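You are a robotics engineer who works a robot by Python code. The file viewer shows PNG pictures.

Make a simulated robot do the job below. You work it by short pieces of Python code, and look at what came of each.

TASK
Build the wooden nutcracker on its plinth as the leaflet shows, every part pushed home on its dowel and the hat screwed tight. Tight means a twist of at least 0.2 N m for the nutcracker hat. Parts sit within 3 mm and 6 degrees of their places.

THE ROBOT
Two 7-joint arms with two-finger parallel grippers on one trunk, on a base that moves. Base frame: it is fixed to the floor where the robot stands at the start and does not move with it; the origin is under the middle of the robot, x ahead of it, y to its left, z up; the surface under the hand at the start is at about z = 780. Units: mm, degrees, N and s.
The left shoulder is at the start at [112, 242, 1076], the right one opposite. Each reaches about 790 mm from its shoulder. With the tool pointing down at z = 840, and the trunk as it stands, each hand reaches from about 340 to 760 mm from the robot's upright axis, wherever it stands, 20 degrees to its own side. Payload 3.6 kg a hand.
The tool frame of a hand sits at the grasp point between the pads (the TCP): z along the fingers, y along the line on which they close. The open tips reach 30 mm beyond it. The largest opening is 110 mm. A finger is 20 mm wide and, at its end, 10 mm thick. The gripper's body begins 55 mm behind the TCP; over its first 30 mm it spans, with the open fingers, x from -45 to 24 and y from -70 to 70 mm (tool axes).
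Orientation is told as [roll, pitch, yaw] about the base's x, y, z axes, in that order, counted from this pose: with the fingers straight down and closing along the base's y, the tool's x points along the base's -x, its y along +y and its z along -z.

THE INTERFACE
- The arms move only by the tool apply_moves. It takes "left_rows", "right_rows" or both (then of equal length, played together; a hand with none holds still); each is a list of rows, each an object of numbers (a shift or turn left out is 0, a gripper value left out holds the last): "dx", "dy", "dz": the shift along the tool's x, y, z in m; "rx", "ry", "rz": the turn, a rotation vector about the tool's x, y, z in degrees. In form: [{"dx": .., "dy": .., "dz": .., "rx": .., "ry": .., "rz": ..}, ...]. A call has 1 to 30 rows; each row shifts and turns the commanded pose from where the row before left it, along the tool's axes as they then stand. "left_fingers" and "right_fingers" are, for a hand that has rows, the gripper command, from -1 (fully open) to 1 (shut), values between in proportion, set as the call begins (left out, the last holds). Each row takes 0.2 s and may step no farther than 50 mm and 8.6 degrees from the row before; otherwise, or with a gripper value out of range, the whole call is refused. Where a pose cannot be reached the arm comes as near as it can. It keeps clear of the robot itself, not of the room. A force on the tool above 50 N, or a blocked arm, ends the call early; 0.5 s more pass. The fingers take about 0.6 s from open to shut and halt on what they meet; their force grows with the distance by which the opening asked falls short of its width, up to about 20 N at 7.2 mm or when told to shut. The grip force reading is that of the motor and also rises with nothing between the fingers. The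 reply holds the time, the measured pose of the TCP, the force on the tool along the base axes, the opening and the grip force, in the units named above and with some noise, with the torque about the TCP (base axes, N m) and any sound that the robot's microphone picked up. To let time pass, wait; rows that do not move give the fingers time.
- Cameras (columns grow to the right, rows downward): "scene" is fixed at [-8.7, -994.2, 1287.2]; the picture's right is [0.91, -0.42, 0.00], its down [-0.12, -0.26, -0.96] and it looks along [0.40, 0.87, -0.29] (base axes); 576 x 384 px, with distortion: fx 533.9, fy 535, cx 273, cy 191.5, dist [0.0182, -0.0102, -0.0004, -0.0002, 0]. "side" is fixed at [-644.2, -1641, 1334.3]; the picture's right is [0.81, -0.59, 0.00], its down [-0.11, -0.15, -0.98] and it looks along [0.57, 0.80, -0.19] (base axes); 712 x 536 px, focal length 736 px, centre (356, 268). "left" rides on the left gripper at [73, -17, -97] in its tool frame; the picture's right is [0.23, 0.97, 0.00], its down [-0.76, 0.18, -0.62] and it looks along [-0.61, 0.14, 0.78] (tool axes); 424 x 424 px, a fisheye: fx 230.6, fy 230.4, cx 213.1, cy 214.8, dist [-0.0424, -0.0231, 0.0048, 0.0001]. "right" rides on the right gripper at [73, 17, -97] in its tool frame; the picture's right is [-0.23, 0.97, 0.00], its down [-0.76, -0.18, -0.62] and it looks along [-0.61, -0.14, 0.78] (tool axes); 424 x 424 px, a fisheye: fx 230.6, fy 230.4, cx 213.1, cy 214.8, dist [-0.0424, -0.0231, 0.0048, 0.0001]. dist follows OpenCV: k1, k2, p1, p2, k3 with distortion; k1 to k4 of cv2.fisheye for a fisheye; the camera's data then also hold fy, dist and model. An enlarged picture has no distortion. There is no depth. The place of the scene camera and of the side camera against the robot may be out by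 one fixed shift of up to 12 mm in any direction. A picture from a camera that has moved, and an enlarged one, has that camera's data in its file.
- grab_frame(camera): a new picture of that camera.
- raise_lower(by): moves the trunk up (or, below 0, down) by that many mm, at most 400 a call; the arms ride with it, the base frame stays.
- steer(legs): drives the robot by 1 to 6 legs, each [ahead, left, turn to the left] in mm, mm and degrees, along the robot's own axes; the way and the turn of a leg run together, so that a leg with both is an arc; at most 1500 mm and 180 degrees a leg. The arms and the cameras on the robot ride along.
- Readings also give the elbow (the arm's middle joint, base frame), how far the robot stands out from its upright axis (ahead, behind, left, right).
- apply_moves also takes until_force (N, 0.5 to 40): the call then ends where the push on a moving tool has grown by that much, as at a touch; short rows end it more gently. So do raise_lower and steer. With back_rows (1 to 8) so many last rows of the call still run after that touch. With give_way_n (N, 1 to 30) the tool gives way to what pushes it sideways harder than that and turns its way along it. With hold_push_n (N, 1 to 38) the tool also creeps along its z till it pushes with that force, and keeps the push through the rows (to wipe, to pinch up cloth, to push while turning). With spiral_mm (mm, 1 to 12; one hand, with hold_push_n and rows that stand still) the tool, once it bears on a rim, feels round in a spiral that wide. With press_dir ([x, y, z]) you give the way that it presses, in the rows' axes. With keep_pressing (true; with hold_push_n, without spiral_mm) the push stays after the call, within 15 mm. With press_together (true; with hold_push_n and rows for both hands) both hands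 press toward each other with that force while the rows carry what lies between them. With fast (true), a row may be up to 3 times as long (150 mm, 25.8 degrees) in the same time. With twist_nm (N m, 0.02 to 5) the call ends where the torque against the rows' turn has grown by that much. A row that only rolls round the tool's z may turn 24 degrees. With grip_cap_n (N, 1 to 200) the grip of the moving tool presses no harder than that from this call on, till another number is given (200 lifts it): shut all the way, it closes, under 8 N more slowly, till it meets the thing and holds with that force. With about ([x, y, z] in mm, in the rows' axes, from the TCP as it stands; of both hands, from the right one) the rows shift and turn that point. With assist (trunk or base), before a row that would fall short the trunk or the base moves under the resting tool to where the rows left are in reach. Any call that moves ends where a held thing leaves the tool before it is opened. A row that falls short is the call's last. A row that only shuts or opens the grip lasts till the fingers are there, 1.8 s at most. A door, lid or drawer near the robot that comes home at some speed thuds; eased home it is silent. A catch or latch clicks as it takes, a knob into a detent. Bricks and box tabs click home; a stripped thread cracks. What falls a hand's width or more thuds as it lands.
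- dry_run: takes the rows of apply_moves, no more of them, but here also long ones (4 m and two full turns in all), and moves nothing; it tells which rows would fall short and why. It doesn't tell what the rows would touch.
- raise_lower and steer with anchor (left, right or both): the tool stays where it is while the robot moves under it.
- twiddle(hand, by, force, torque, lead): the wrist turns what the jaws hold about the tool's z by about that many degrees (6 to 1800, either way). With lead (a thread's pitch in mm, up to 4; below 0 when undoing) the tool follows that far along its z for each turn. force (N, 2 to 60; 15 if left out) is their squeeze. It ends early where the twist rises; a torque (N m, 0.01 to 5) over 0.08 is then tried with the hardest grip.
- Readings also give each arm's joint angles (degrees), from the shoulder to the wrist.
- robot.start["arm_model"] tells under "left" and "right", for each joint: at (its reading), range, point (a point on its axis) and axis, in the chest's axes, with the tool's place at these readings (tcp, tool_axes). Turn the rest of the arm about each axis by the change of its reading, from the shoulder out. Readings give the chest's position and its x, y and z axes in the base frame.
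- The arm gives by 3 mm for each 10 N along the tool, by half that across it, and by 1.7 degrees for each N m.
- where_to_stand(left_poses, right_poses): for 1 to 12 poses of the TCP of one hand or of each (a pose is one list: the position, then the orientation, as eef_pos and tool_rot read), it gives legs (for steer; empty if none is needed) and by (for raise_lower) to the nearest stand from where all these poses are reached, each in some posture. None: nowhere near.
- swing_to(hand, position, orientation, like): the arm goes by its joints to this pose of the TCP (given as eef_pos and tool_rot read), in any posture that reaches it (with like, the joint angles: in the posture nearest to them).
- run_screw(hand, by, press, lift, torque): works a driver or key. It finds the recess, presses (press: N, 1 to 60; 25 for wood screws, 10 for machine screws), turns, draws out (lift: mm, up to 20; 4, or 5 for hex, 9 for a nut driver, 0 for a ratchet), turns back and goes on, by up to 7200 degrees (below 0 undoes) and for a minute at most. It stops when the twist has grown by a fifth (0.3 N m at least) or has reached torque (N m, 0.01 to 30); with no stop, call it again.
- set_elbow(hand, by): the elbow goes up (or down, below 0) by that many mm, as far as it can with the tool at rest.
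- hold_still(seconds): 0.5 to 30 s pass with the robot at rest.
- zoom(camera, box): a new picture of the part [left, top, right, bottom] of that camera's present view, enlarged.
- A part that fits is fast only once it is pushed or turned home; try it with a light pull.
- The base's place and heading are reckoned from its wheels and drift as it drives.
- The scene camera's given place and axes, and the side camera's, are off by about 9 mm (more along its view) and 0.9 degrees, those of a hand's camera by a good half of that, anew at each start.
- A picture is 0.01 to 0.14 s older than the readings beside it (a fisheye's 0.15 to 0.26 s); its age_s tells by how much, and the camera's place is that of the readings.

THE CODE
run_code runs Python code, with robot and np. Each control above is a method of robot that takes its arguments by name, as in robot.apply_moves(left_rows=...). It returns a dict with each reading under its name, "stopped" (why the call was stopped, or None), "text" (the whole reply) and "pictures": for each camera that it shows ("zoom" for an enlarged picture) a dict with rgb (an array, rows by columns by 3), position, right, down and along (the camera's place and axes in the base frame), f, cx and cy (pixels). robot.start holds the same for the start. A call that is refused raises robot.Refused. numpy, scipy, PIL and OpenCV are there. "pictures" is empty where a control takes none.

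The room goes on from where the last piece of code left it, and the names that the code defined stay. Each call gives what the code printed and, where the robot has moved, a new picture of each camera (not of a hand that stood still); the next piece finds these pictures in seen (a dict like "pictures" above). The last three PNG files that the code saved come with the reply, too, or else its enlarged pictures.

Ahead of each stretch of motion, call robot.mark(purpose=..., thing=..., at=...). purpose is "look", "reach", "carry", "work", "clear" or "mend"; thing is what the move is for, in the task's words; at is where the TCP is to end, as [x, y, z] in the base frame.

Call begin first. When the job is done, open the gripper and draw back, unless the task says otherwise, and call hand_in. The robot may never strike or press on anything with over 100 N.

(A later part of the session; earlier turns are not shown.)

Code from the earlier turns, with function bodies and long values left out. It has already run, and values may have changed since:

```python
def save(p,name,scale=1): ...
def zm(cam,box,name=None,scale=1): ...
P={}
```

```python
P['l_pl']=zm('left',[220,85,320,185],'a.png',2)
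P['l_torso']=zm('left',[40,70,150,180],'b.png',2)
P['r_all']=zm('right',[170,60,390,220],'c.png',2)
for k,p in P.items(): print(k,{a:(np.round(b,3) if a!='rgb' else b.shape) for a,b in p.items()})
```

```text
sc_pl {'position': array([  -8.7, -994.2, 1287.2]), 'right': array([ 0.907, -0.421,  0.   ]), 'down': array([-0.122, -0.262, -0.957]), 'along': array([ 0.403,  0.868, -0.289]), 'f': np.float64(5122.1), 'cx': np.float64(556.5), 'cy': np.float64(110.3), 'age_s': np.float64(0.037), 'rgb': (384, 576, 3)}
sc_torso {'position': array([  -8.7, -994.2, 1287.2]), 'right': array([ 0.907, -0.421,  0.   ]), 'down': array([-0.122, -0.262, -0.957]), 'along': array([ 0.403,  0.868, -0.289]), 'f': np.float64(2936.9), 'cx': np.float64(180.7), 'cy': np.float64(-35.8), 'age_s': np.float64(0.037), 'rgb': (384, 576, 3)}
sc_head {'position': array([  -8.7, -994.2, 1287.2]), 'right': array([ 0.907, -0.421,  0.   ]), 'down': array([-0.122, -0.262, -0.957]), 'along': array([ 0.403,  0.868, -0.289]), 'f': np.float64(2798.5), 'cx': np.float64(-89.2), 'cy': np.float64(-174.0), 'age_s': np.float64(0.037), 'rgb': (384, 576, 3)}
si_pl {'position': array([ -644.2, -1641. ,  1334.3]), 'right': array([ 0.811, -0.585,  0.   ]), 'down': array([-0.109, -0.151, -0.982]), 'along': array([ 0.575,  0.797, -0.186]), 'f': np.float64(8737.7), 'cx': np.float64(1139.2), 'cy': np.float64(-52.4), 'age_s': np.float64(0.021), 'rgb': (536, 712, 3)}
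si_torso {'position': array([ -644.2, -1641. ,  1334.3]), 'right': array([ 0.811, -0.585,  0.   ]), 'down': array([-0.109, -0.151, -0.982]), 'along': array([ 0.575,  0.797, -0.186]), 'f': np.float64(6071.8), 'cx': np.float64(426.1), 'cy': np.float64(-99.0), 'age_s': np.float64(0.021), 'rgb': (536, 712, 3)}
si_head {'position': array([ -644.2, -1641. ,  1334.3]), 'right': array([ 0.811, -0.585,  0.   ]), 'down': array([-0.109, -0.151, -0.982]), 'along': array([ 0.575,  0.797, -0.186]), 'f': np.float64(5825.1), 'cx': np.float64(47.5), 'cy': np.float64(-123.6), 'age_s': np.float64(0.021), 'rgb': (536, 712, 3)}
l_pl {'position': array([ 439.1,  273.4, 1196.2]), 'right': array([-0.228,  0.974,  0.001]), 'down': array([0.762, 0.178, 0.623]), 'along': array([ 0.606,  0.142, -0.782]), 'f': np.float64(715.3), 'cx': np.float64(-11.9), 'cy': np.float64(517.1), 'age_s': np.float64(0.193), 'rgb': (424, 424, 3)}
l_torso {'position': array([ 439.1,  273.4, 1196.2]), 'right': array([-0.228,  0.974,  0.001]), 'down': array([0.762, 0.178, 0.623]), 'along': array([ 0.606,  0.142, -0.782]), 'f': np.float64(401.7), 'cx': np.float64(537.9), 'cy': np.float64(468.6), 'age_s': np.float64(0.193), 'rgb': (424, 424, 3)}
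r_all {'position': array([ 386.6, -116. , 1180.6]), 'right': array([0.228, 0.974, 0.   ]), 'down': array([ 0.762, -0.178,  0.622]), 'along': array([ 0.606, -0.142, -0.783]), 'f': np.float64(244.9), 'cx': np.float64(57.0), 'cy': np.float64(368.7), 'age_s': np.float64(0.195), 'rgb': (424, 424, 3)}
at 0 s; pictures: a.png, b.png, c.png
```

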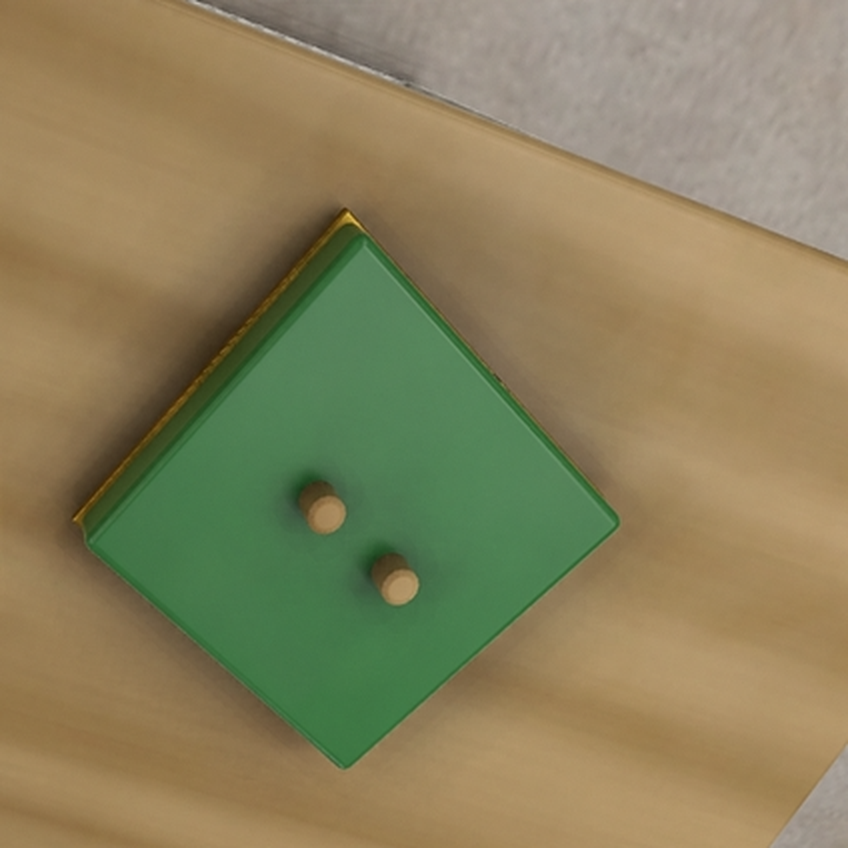

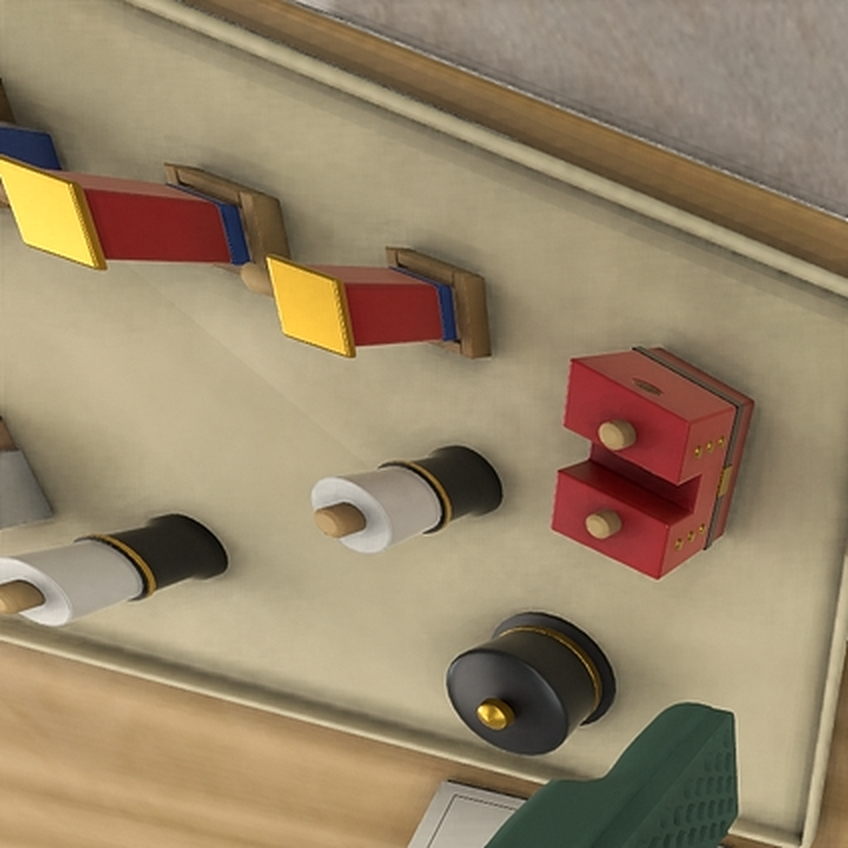

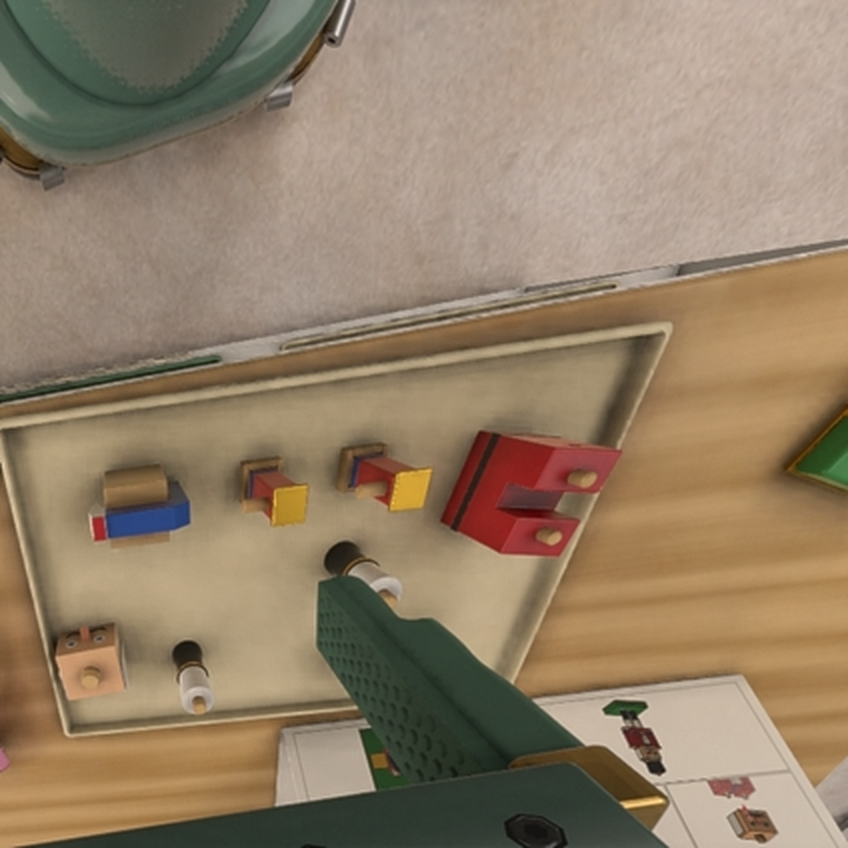

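```python
P['r_leg2']=zm('right',[228,165,270,207],'a.png',2)
P['r_leg1']=zm('right',[293,125,335,167],'b.png',2)
P['l_leg1']=zm('left',[48,98,90,140],'c.png',2)
```

```text
at 0 s; pictures: a.png, b.png, c.png
```

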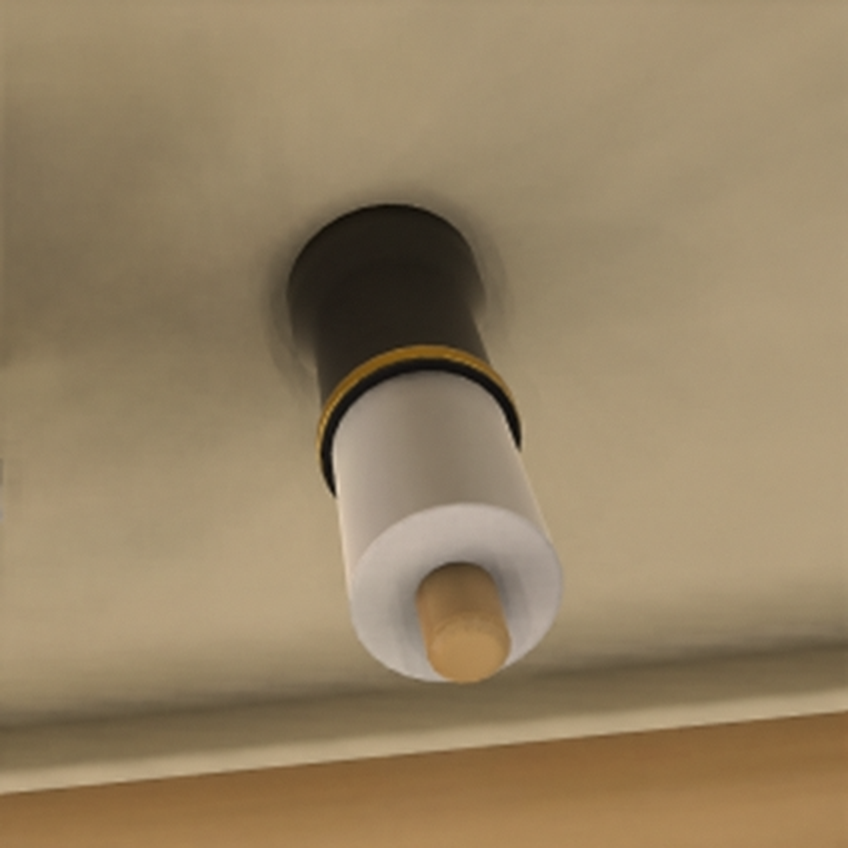

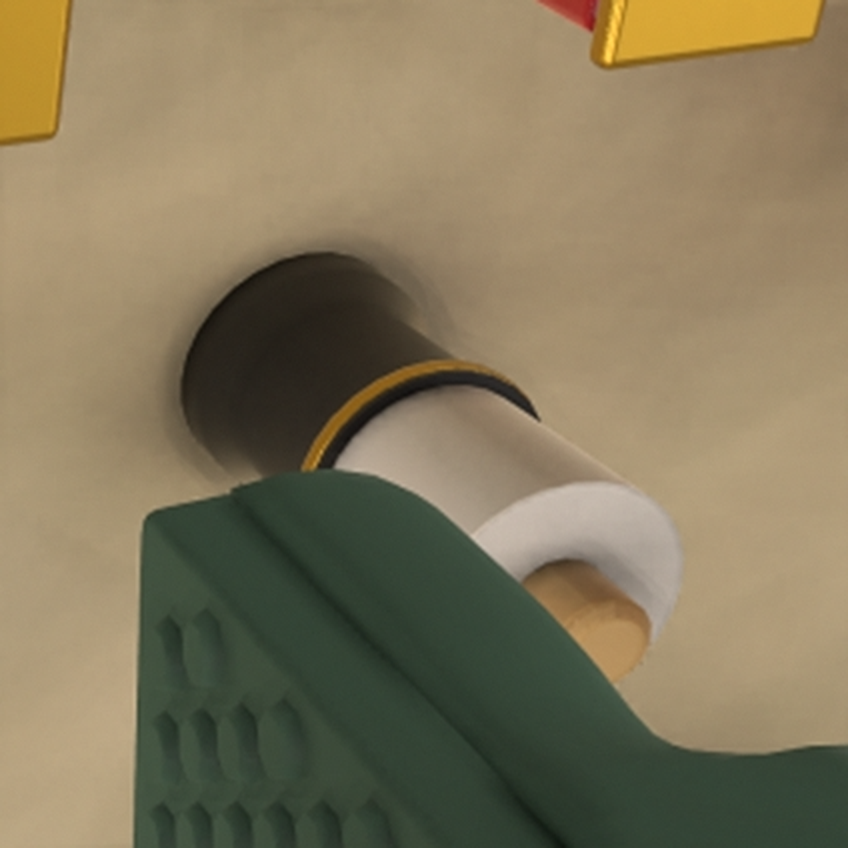

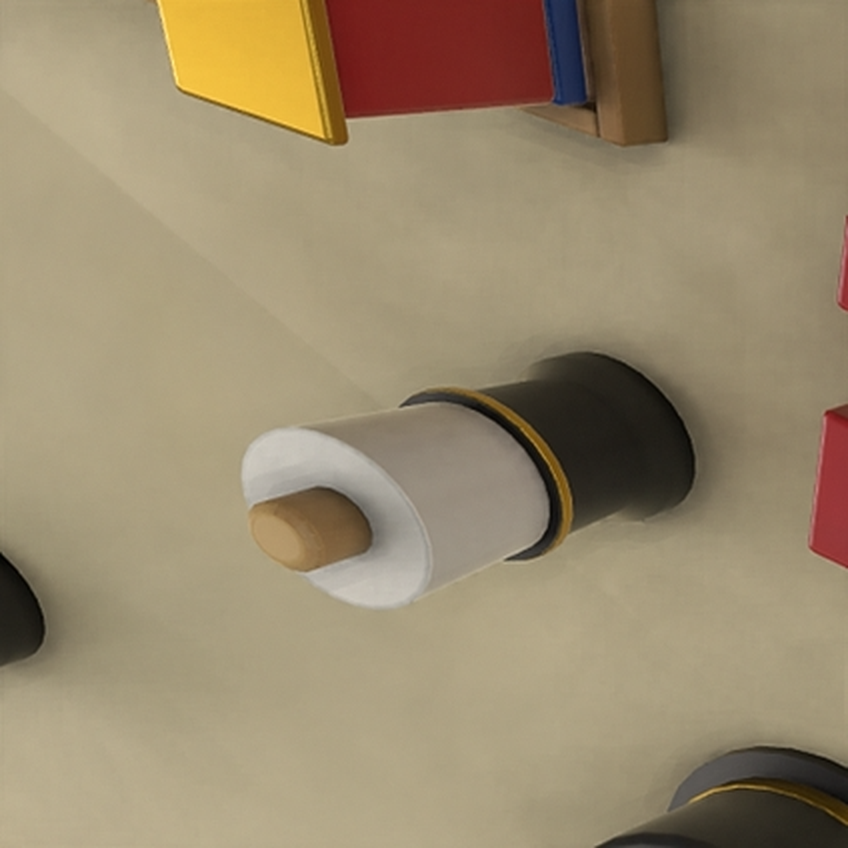

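```python
P['r_head']=zm('right',[178,157,226,205],'a.png',2)
P['r_jaw']=zm('right',[196,88,252,144],'b.png',2)
P['r_arms']=zm('right',[260,75,340,155],'c.png',2)
```

```text
at 0 s; pictures: a.png, b.png, c.png
```

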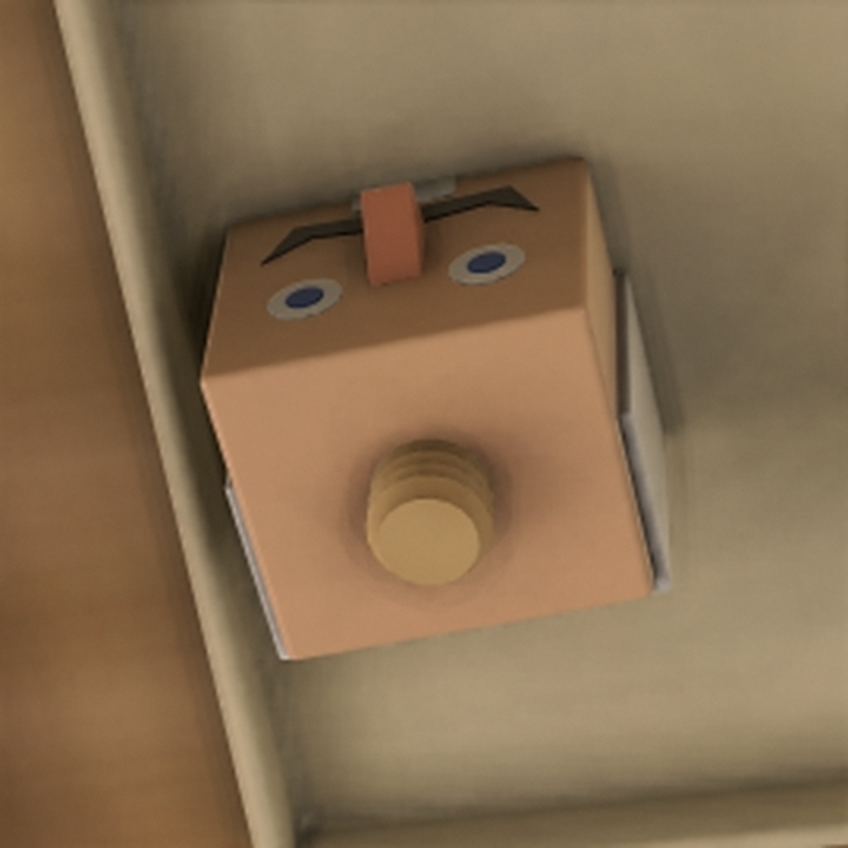

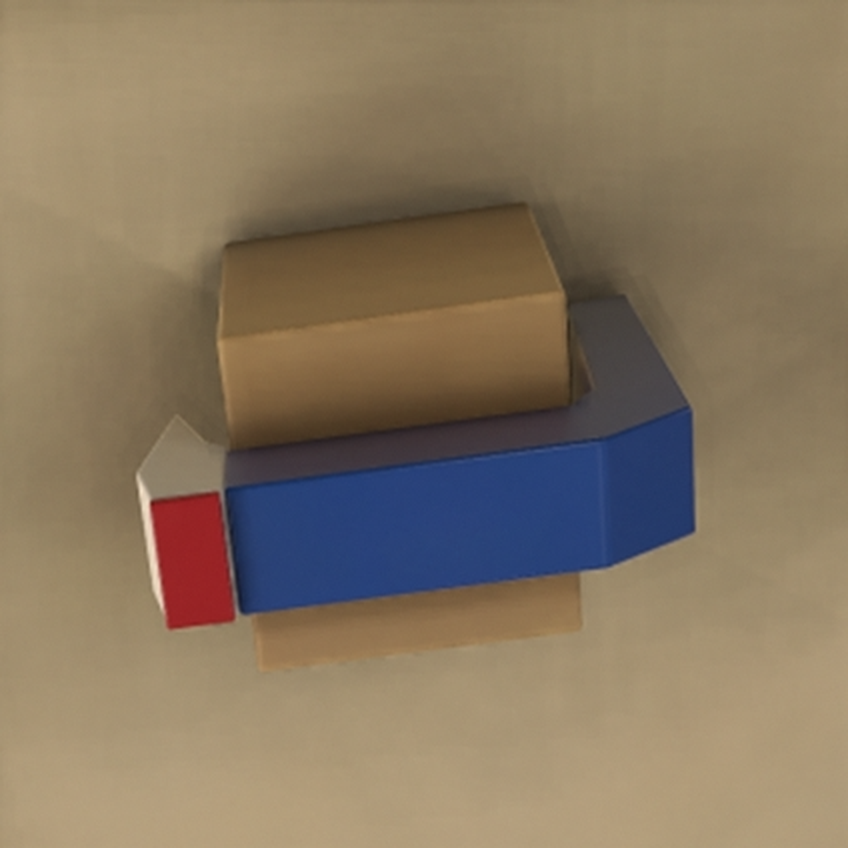

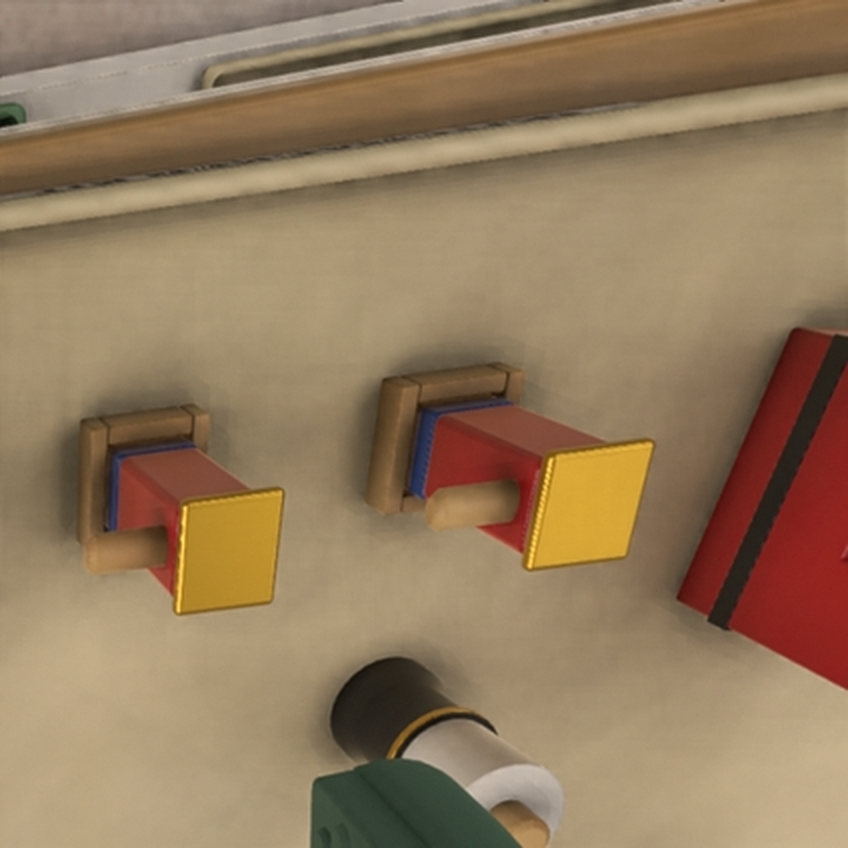

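```python
P['r_torso']=zm('right',[332,98,388,154],'a.png',2)
P['l_torso2']=zm('left',[86,76,142,132],'b.png',2)
P['l_hat']=zm('left',[60,132,104,176],'c.png',2)
```

```text
at 0 s; pictures: a.png, b.png, c.png
```

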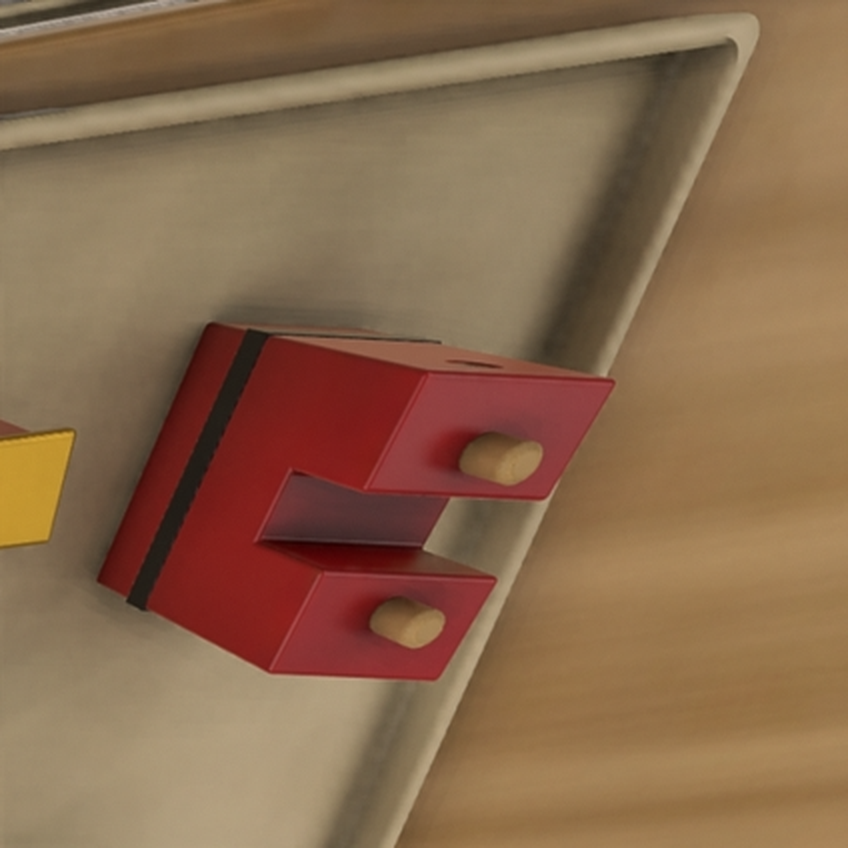

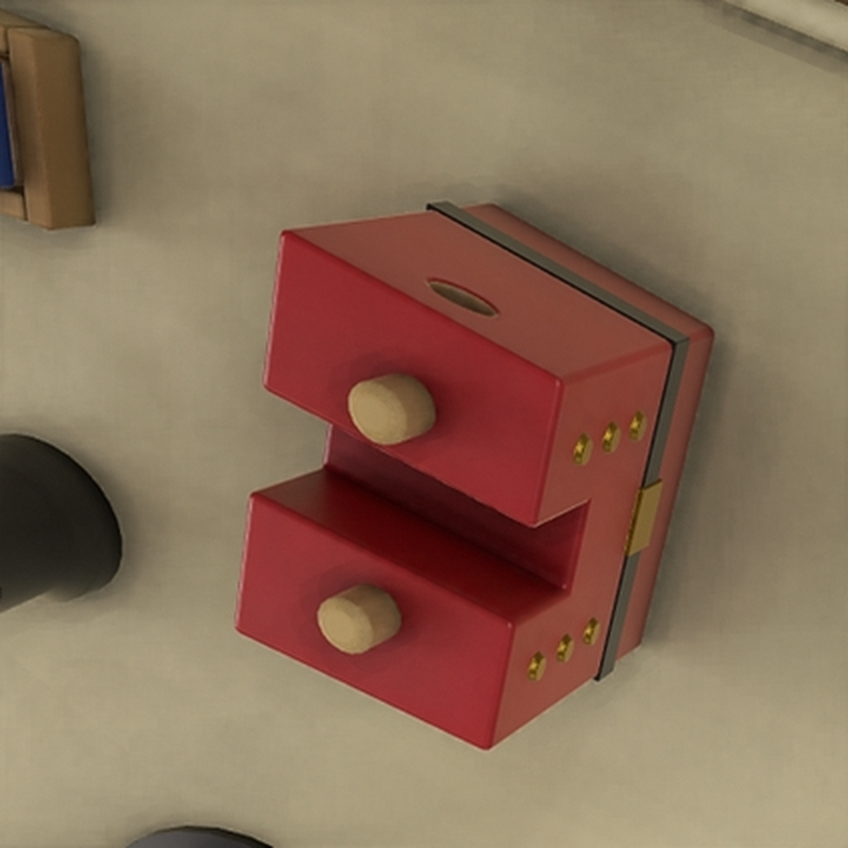

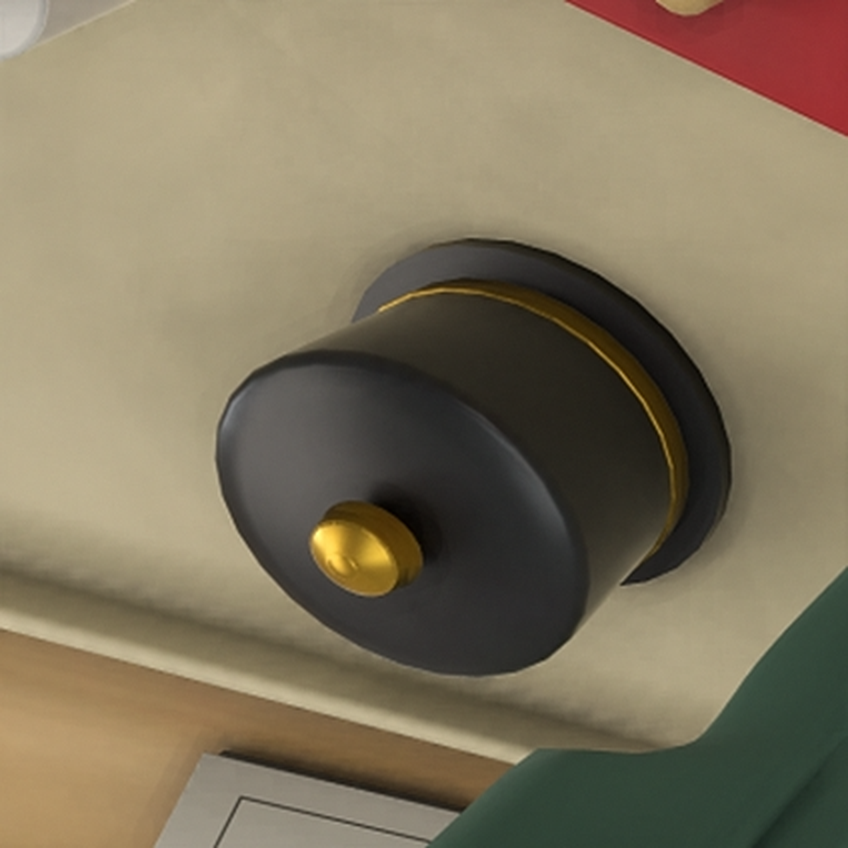

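```python
P['sc_rf']=zm('scene',[270,105,360,170],'a.png',2)
P['si_rf']=zm('side',[325,180,405,245],'b.png',2)
P['si_lf']=zm('side',[260,160,340,225],'c.png',2)
```

```text
at 0 s; pictures: a.png, b.png, c.png
```

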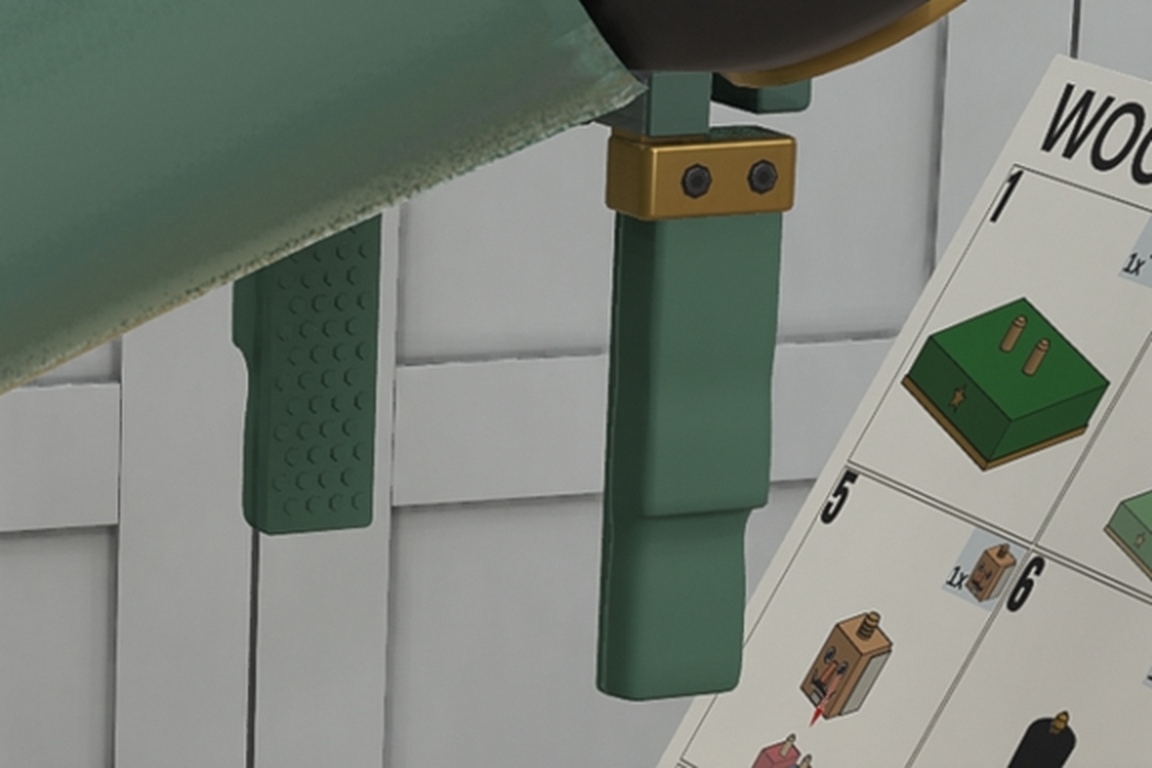

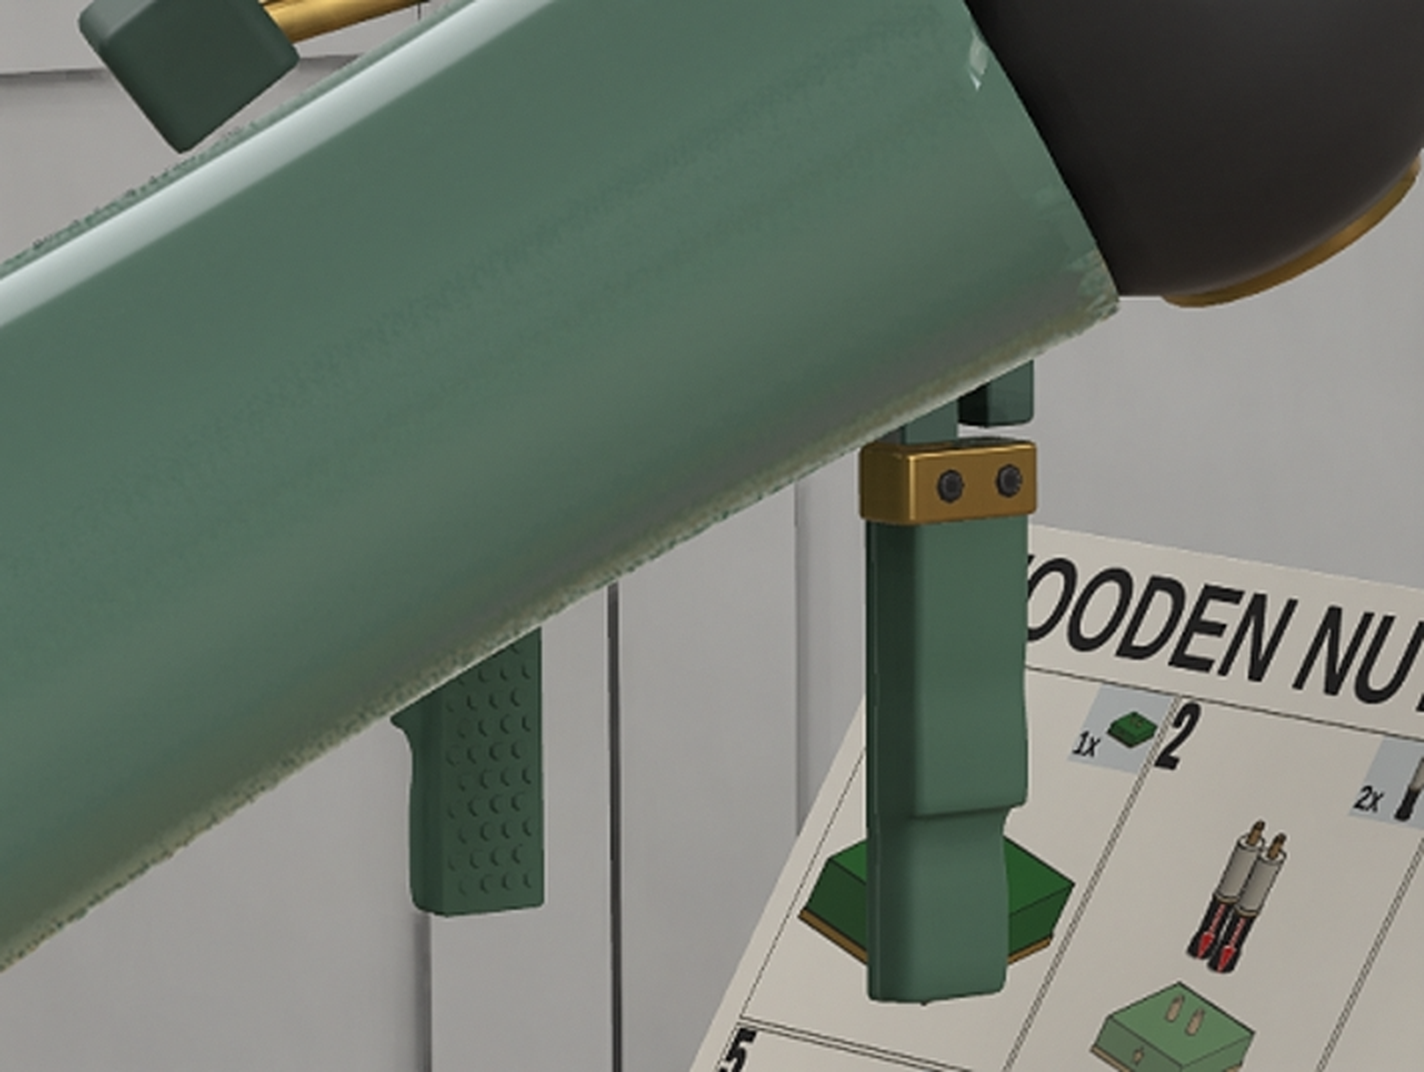

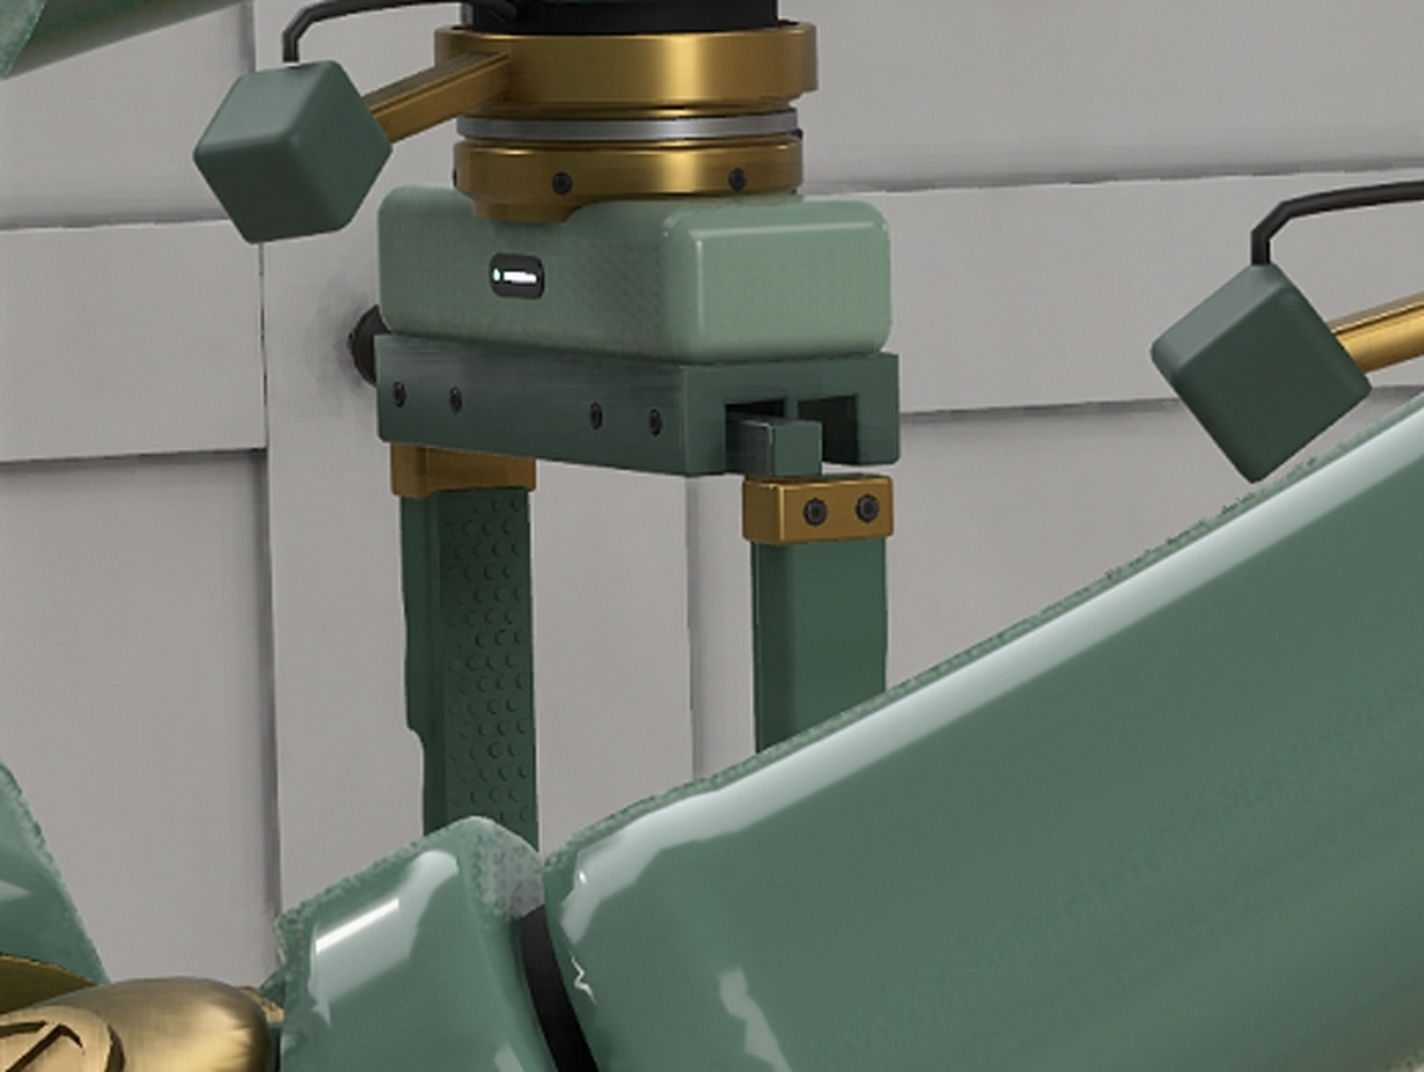

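```python
P['r_f1']=zm('right',[285,135,375,225],'a.png',2)
P['r_f2']=zm('right',[75,175,165,265],'b.png',2)
P['l_f1']=zm('left',[55,145,145,235],'c.png',2)
P['l_f2']=zm('left',[265,180,355,270])
```

```text
at 0 s; pictures: a.png, b.png, c.png
```

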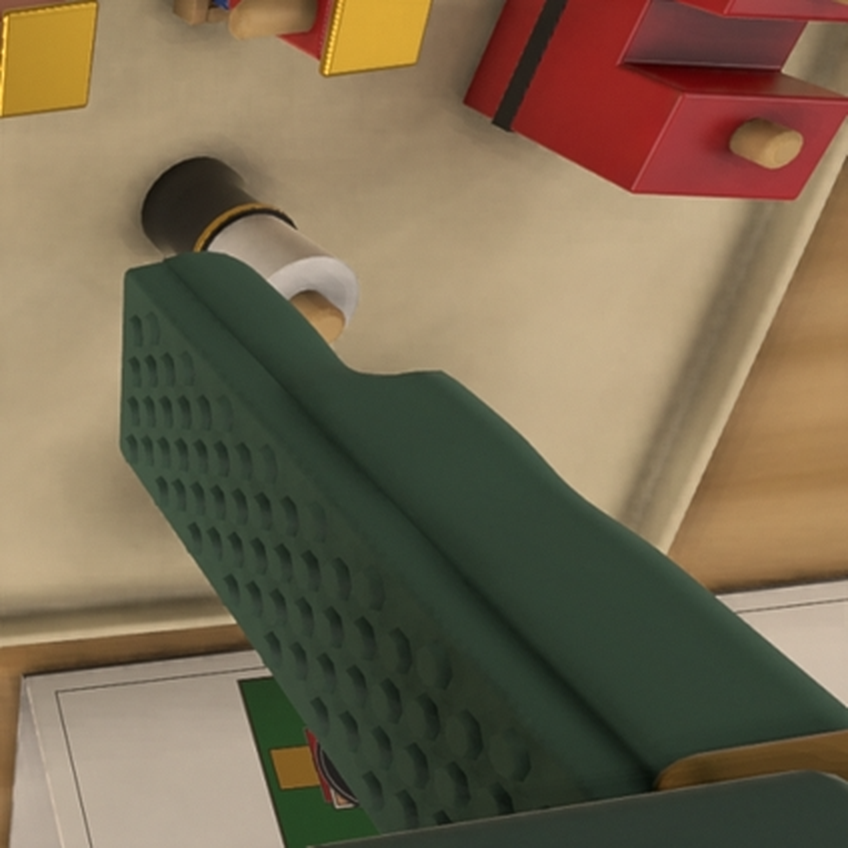

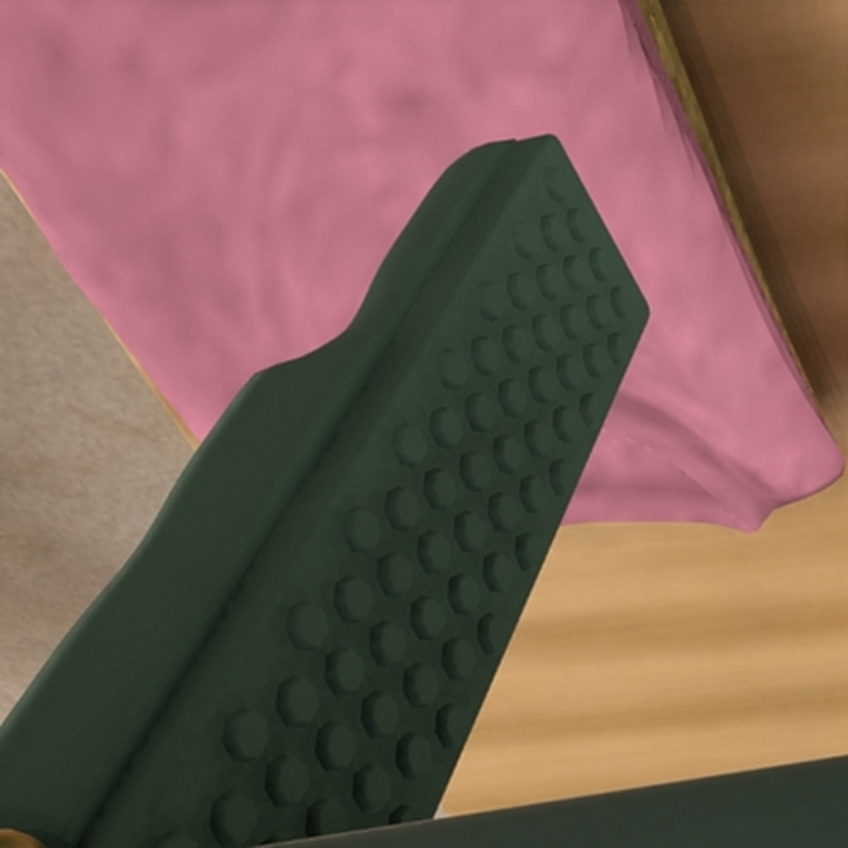

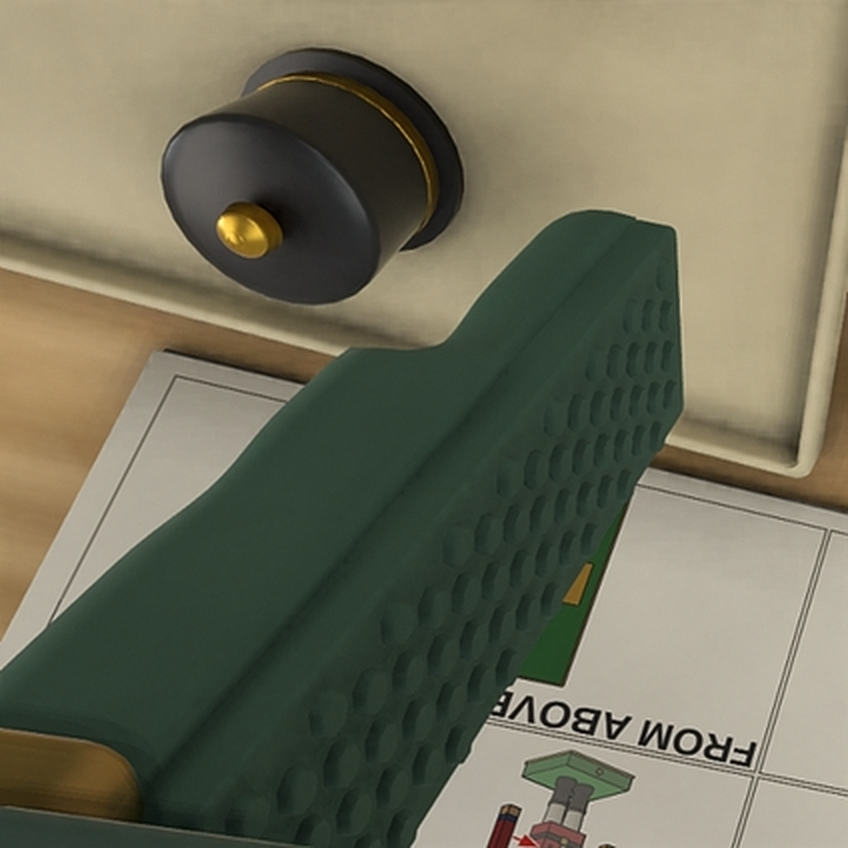

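```python
save(P['l_f2'],'a.png',2)
P['r_body']=zm('right',[40,150,400,400],'b.png',2)
P['l_body']=zm('left',[30,150,390,400],'c.png',2)
```

```text
at 0 s; pictures: a.png, b.png, c.png
```

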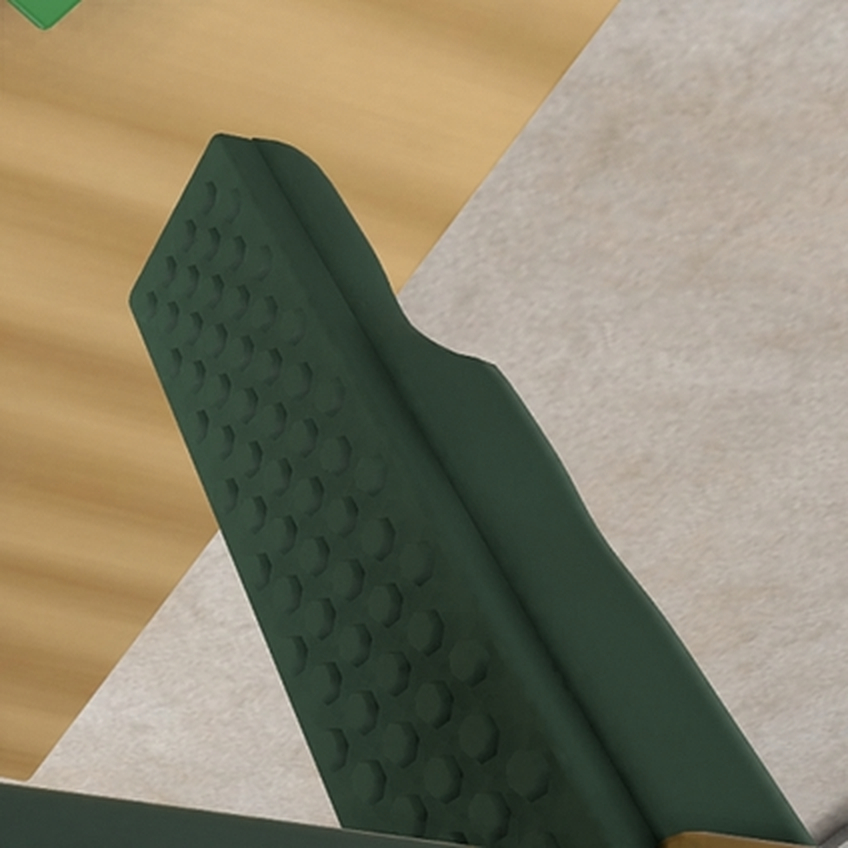

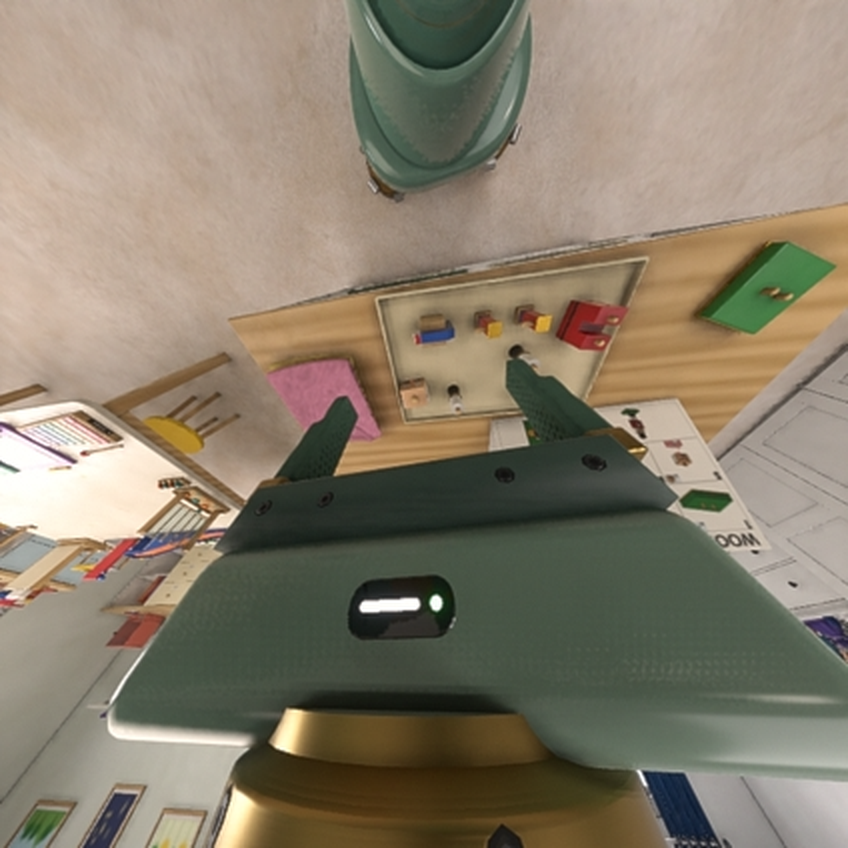

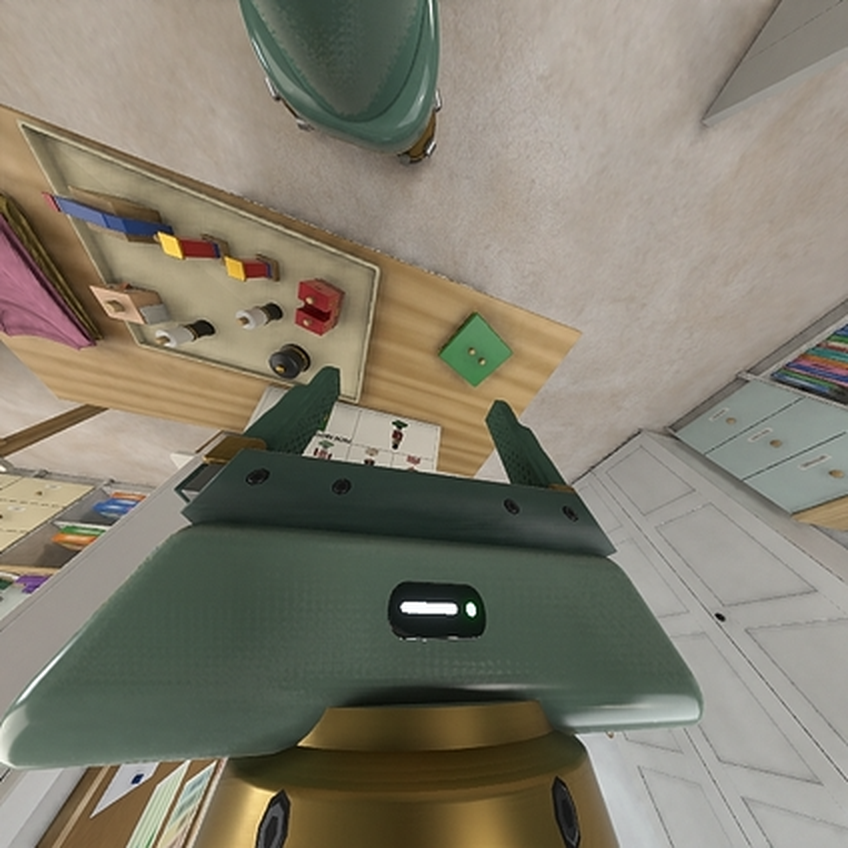

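```python
P['l_arms']=zm('left',[28,60,92,116],'a.png',2)
P['l_far']=zm('left',[0,105,50,165],'b.png',2)
P['r_pl']=zm('right',[400,100,424,160],'c.png',2)
```

```text
at 0 s; pictures: a.png, b.png, c.png
```

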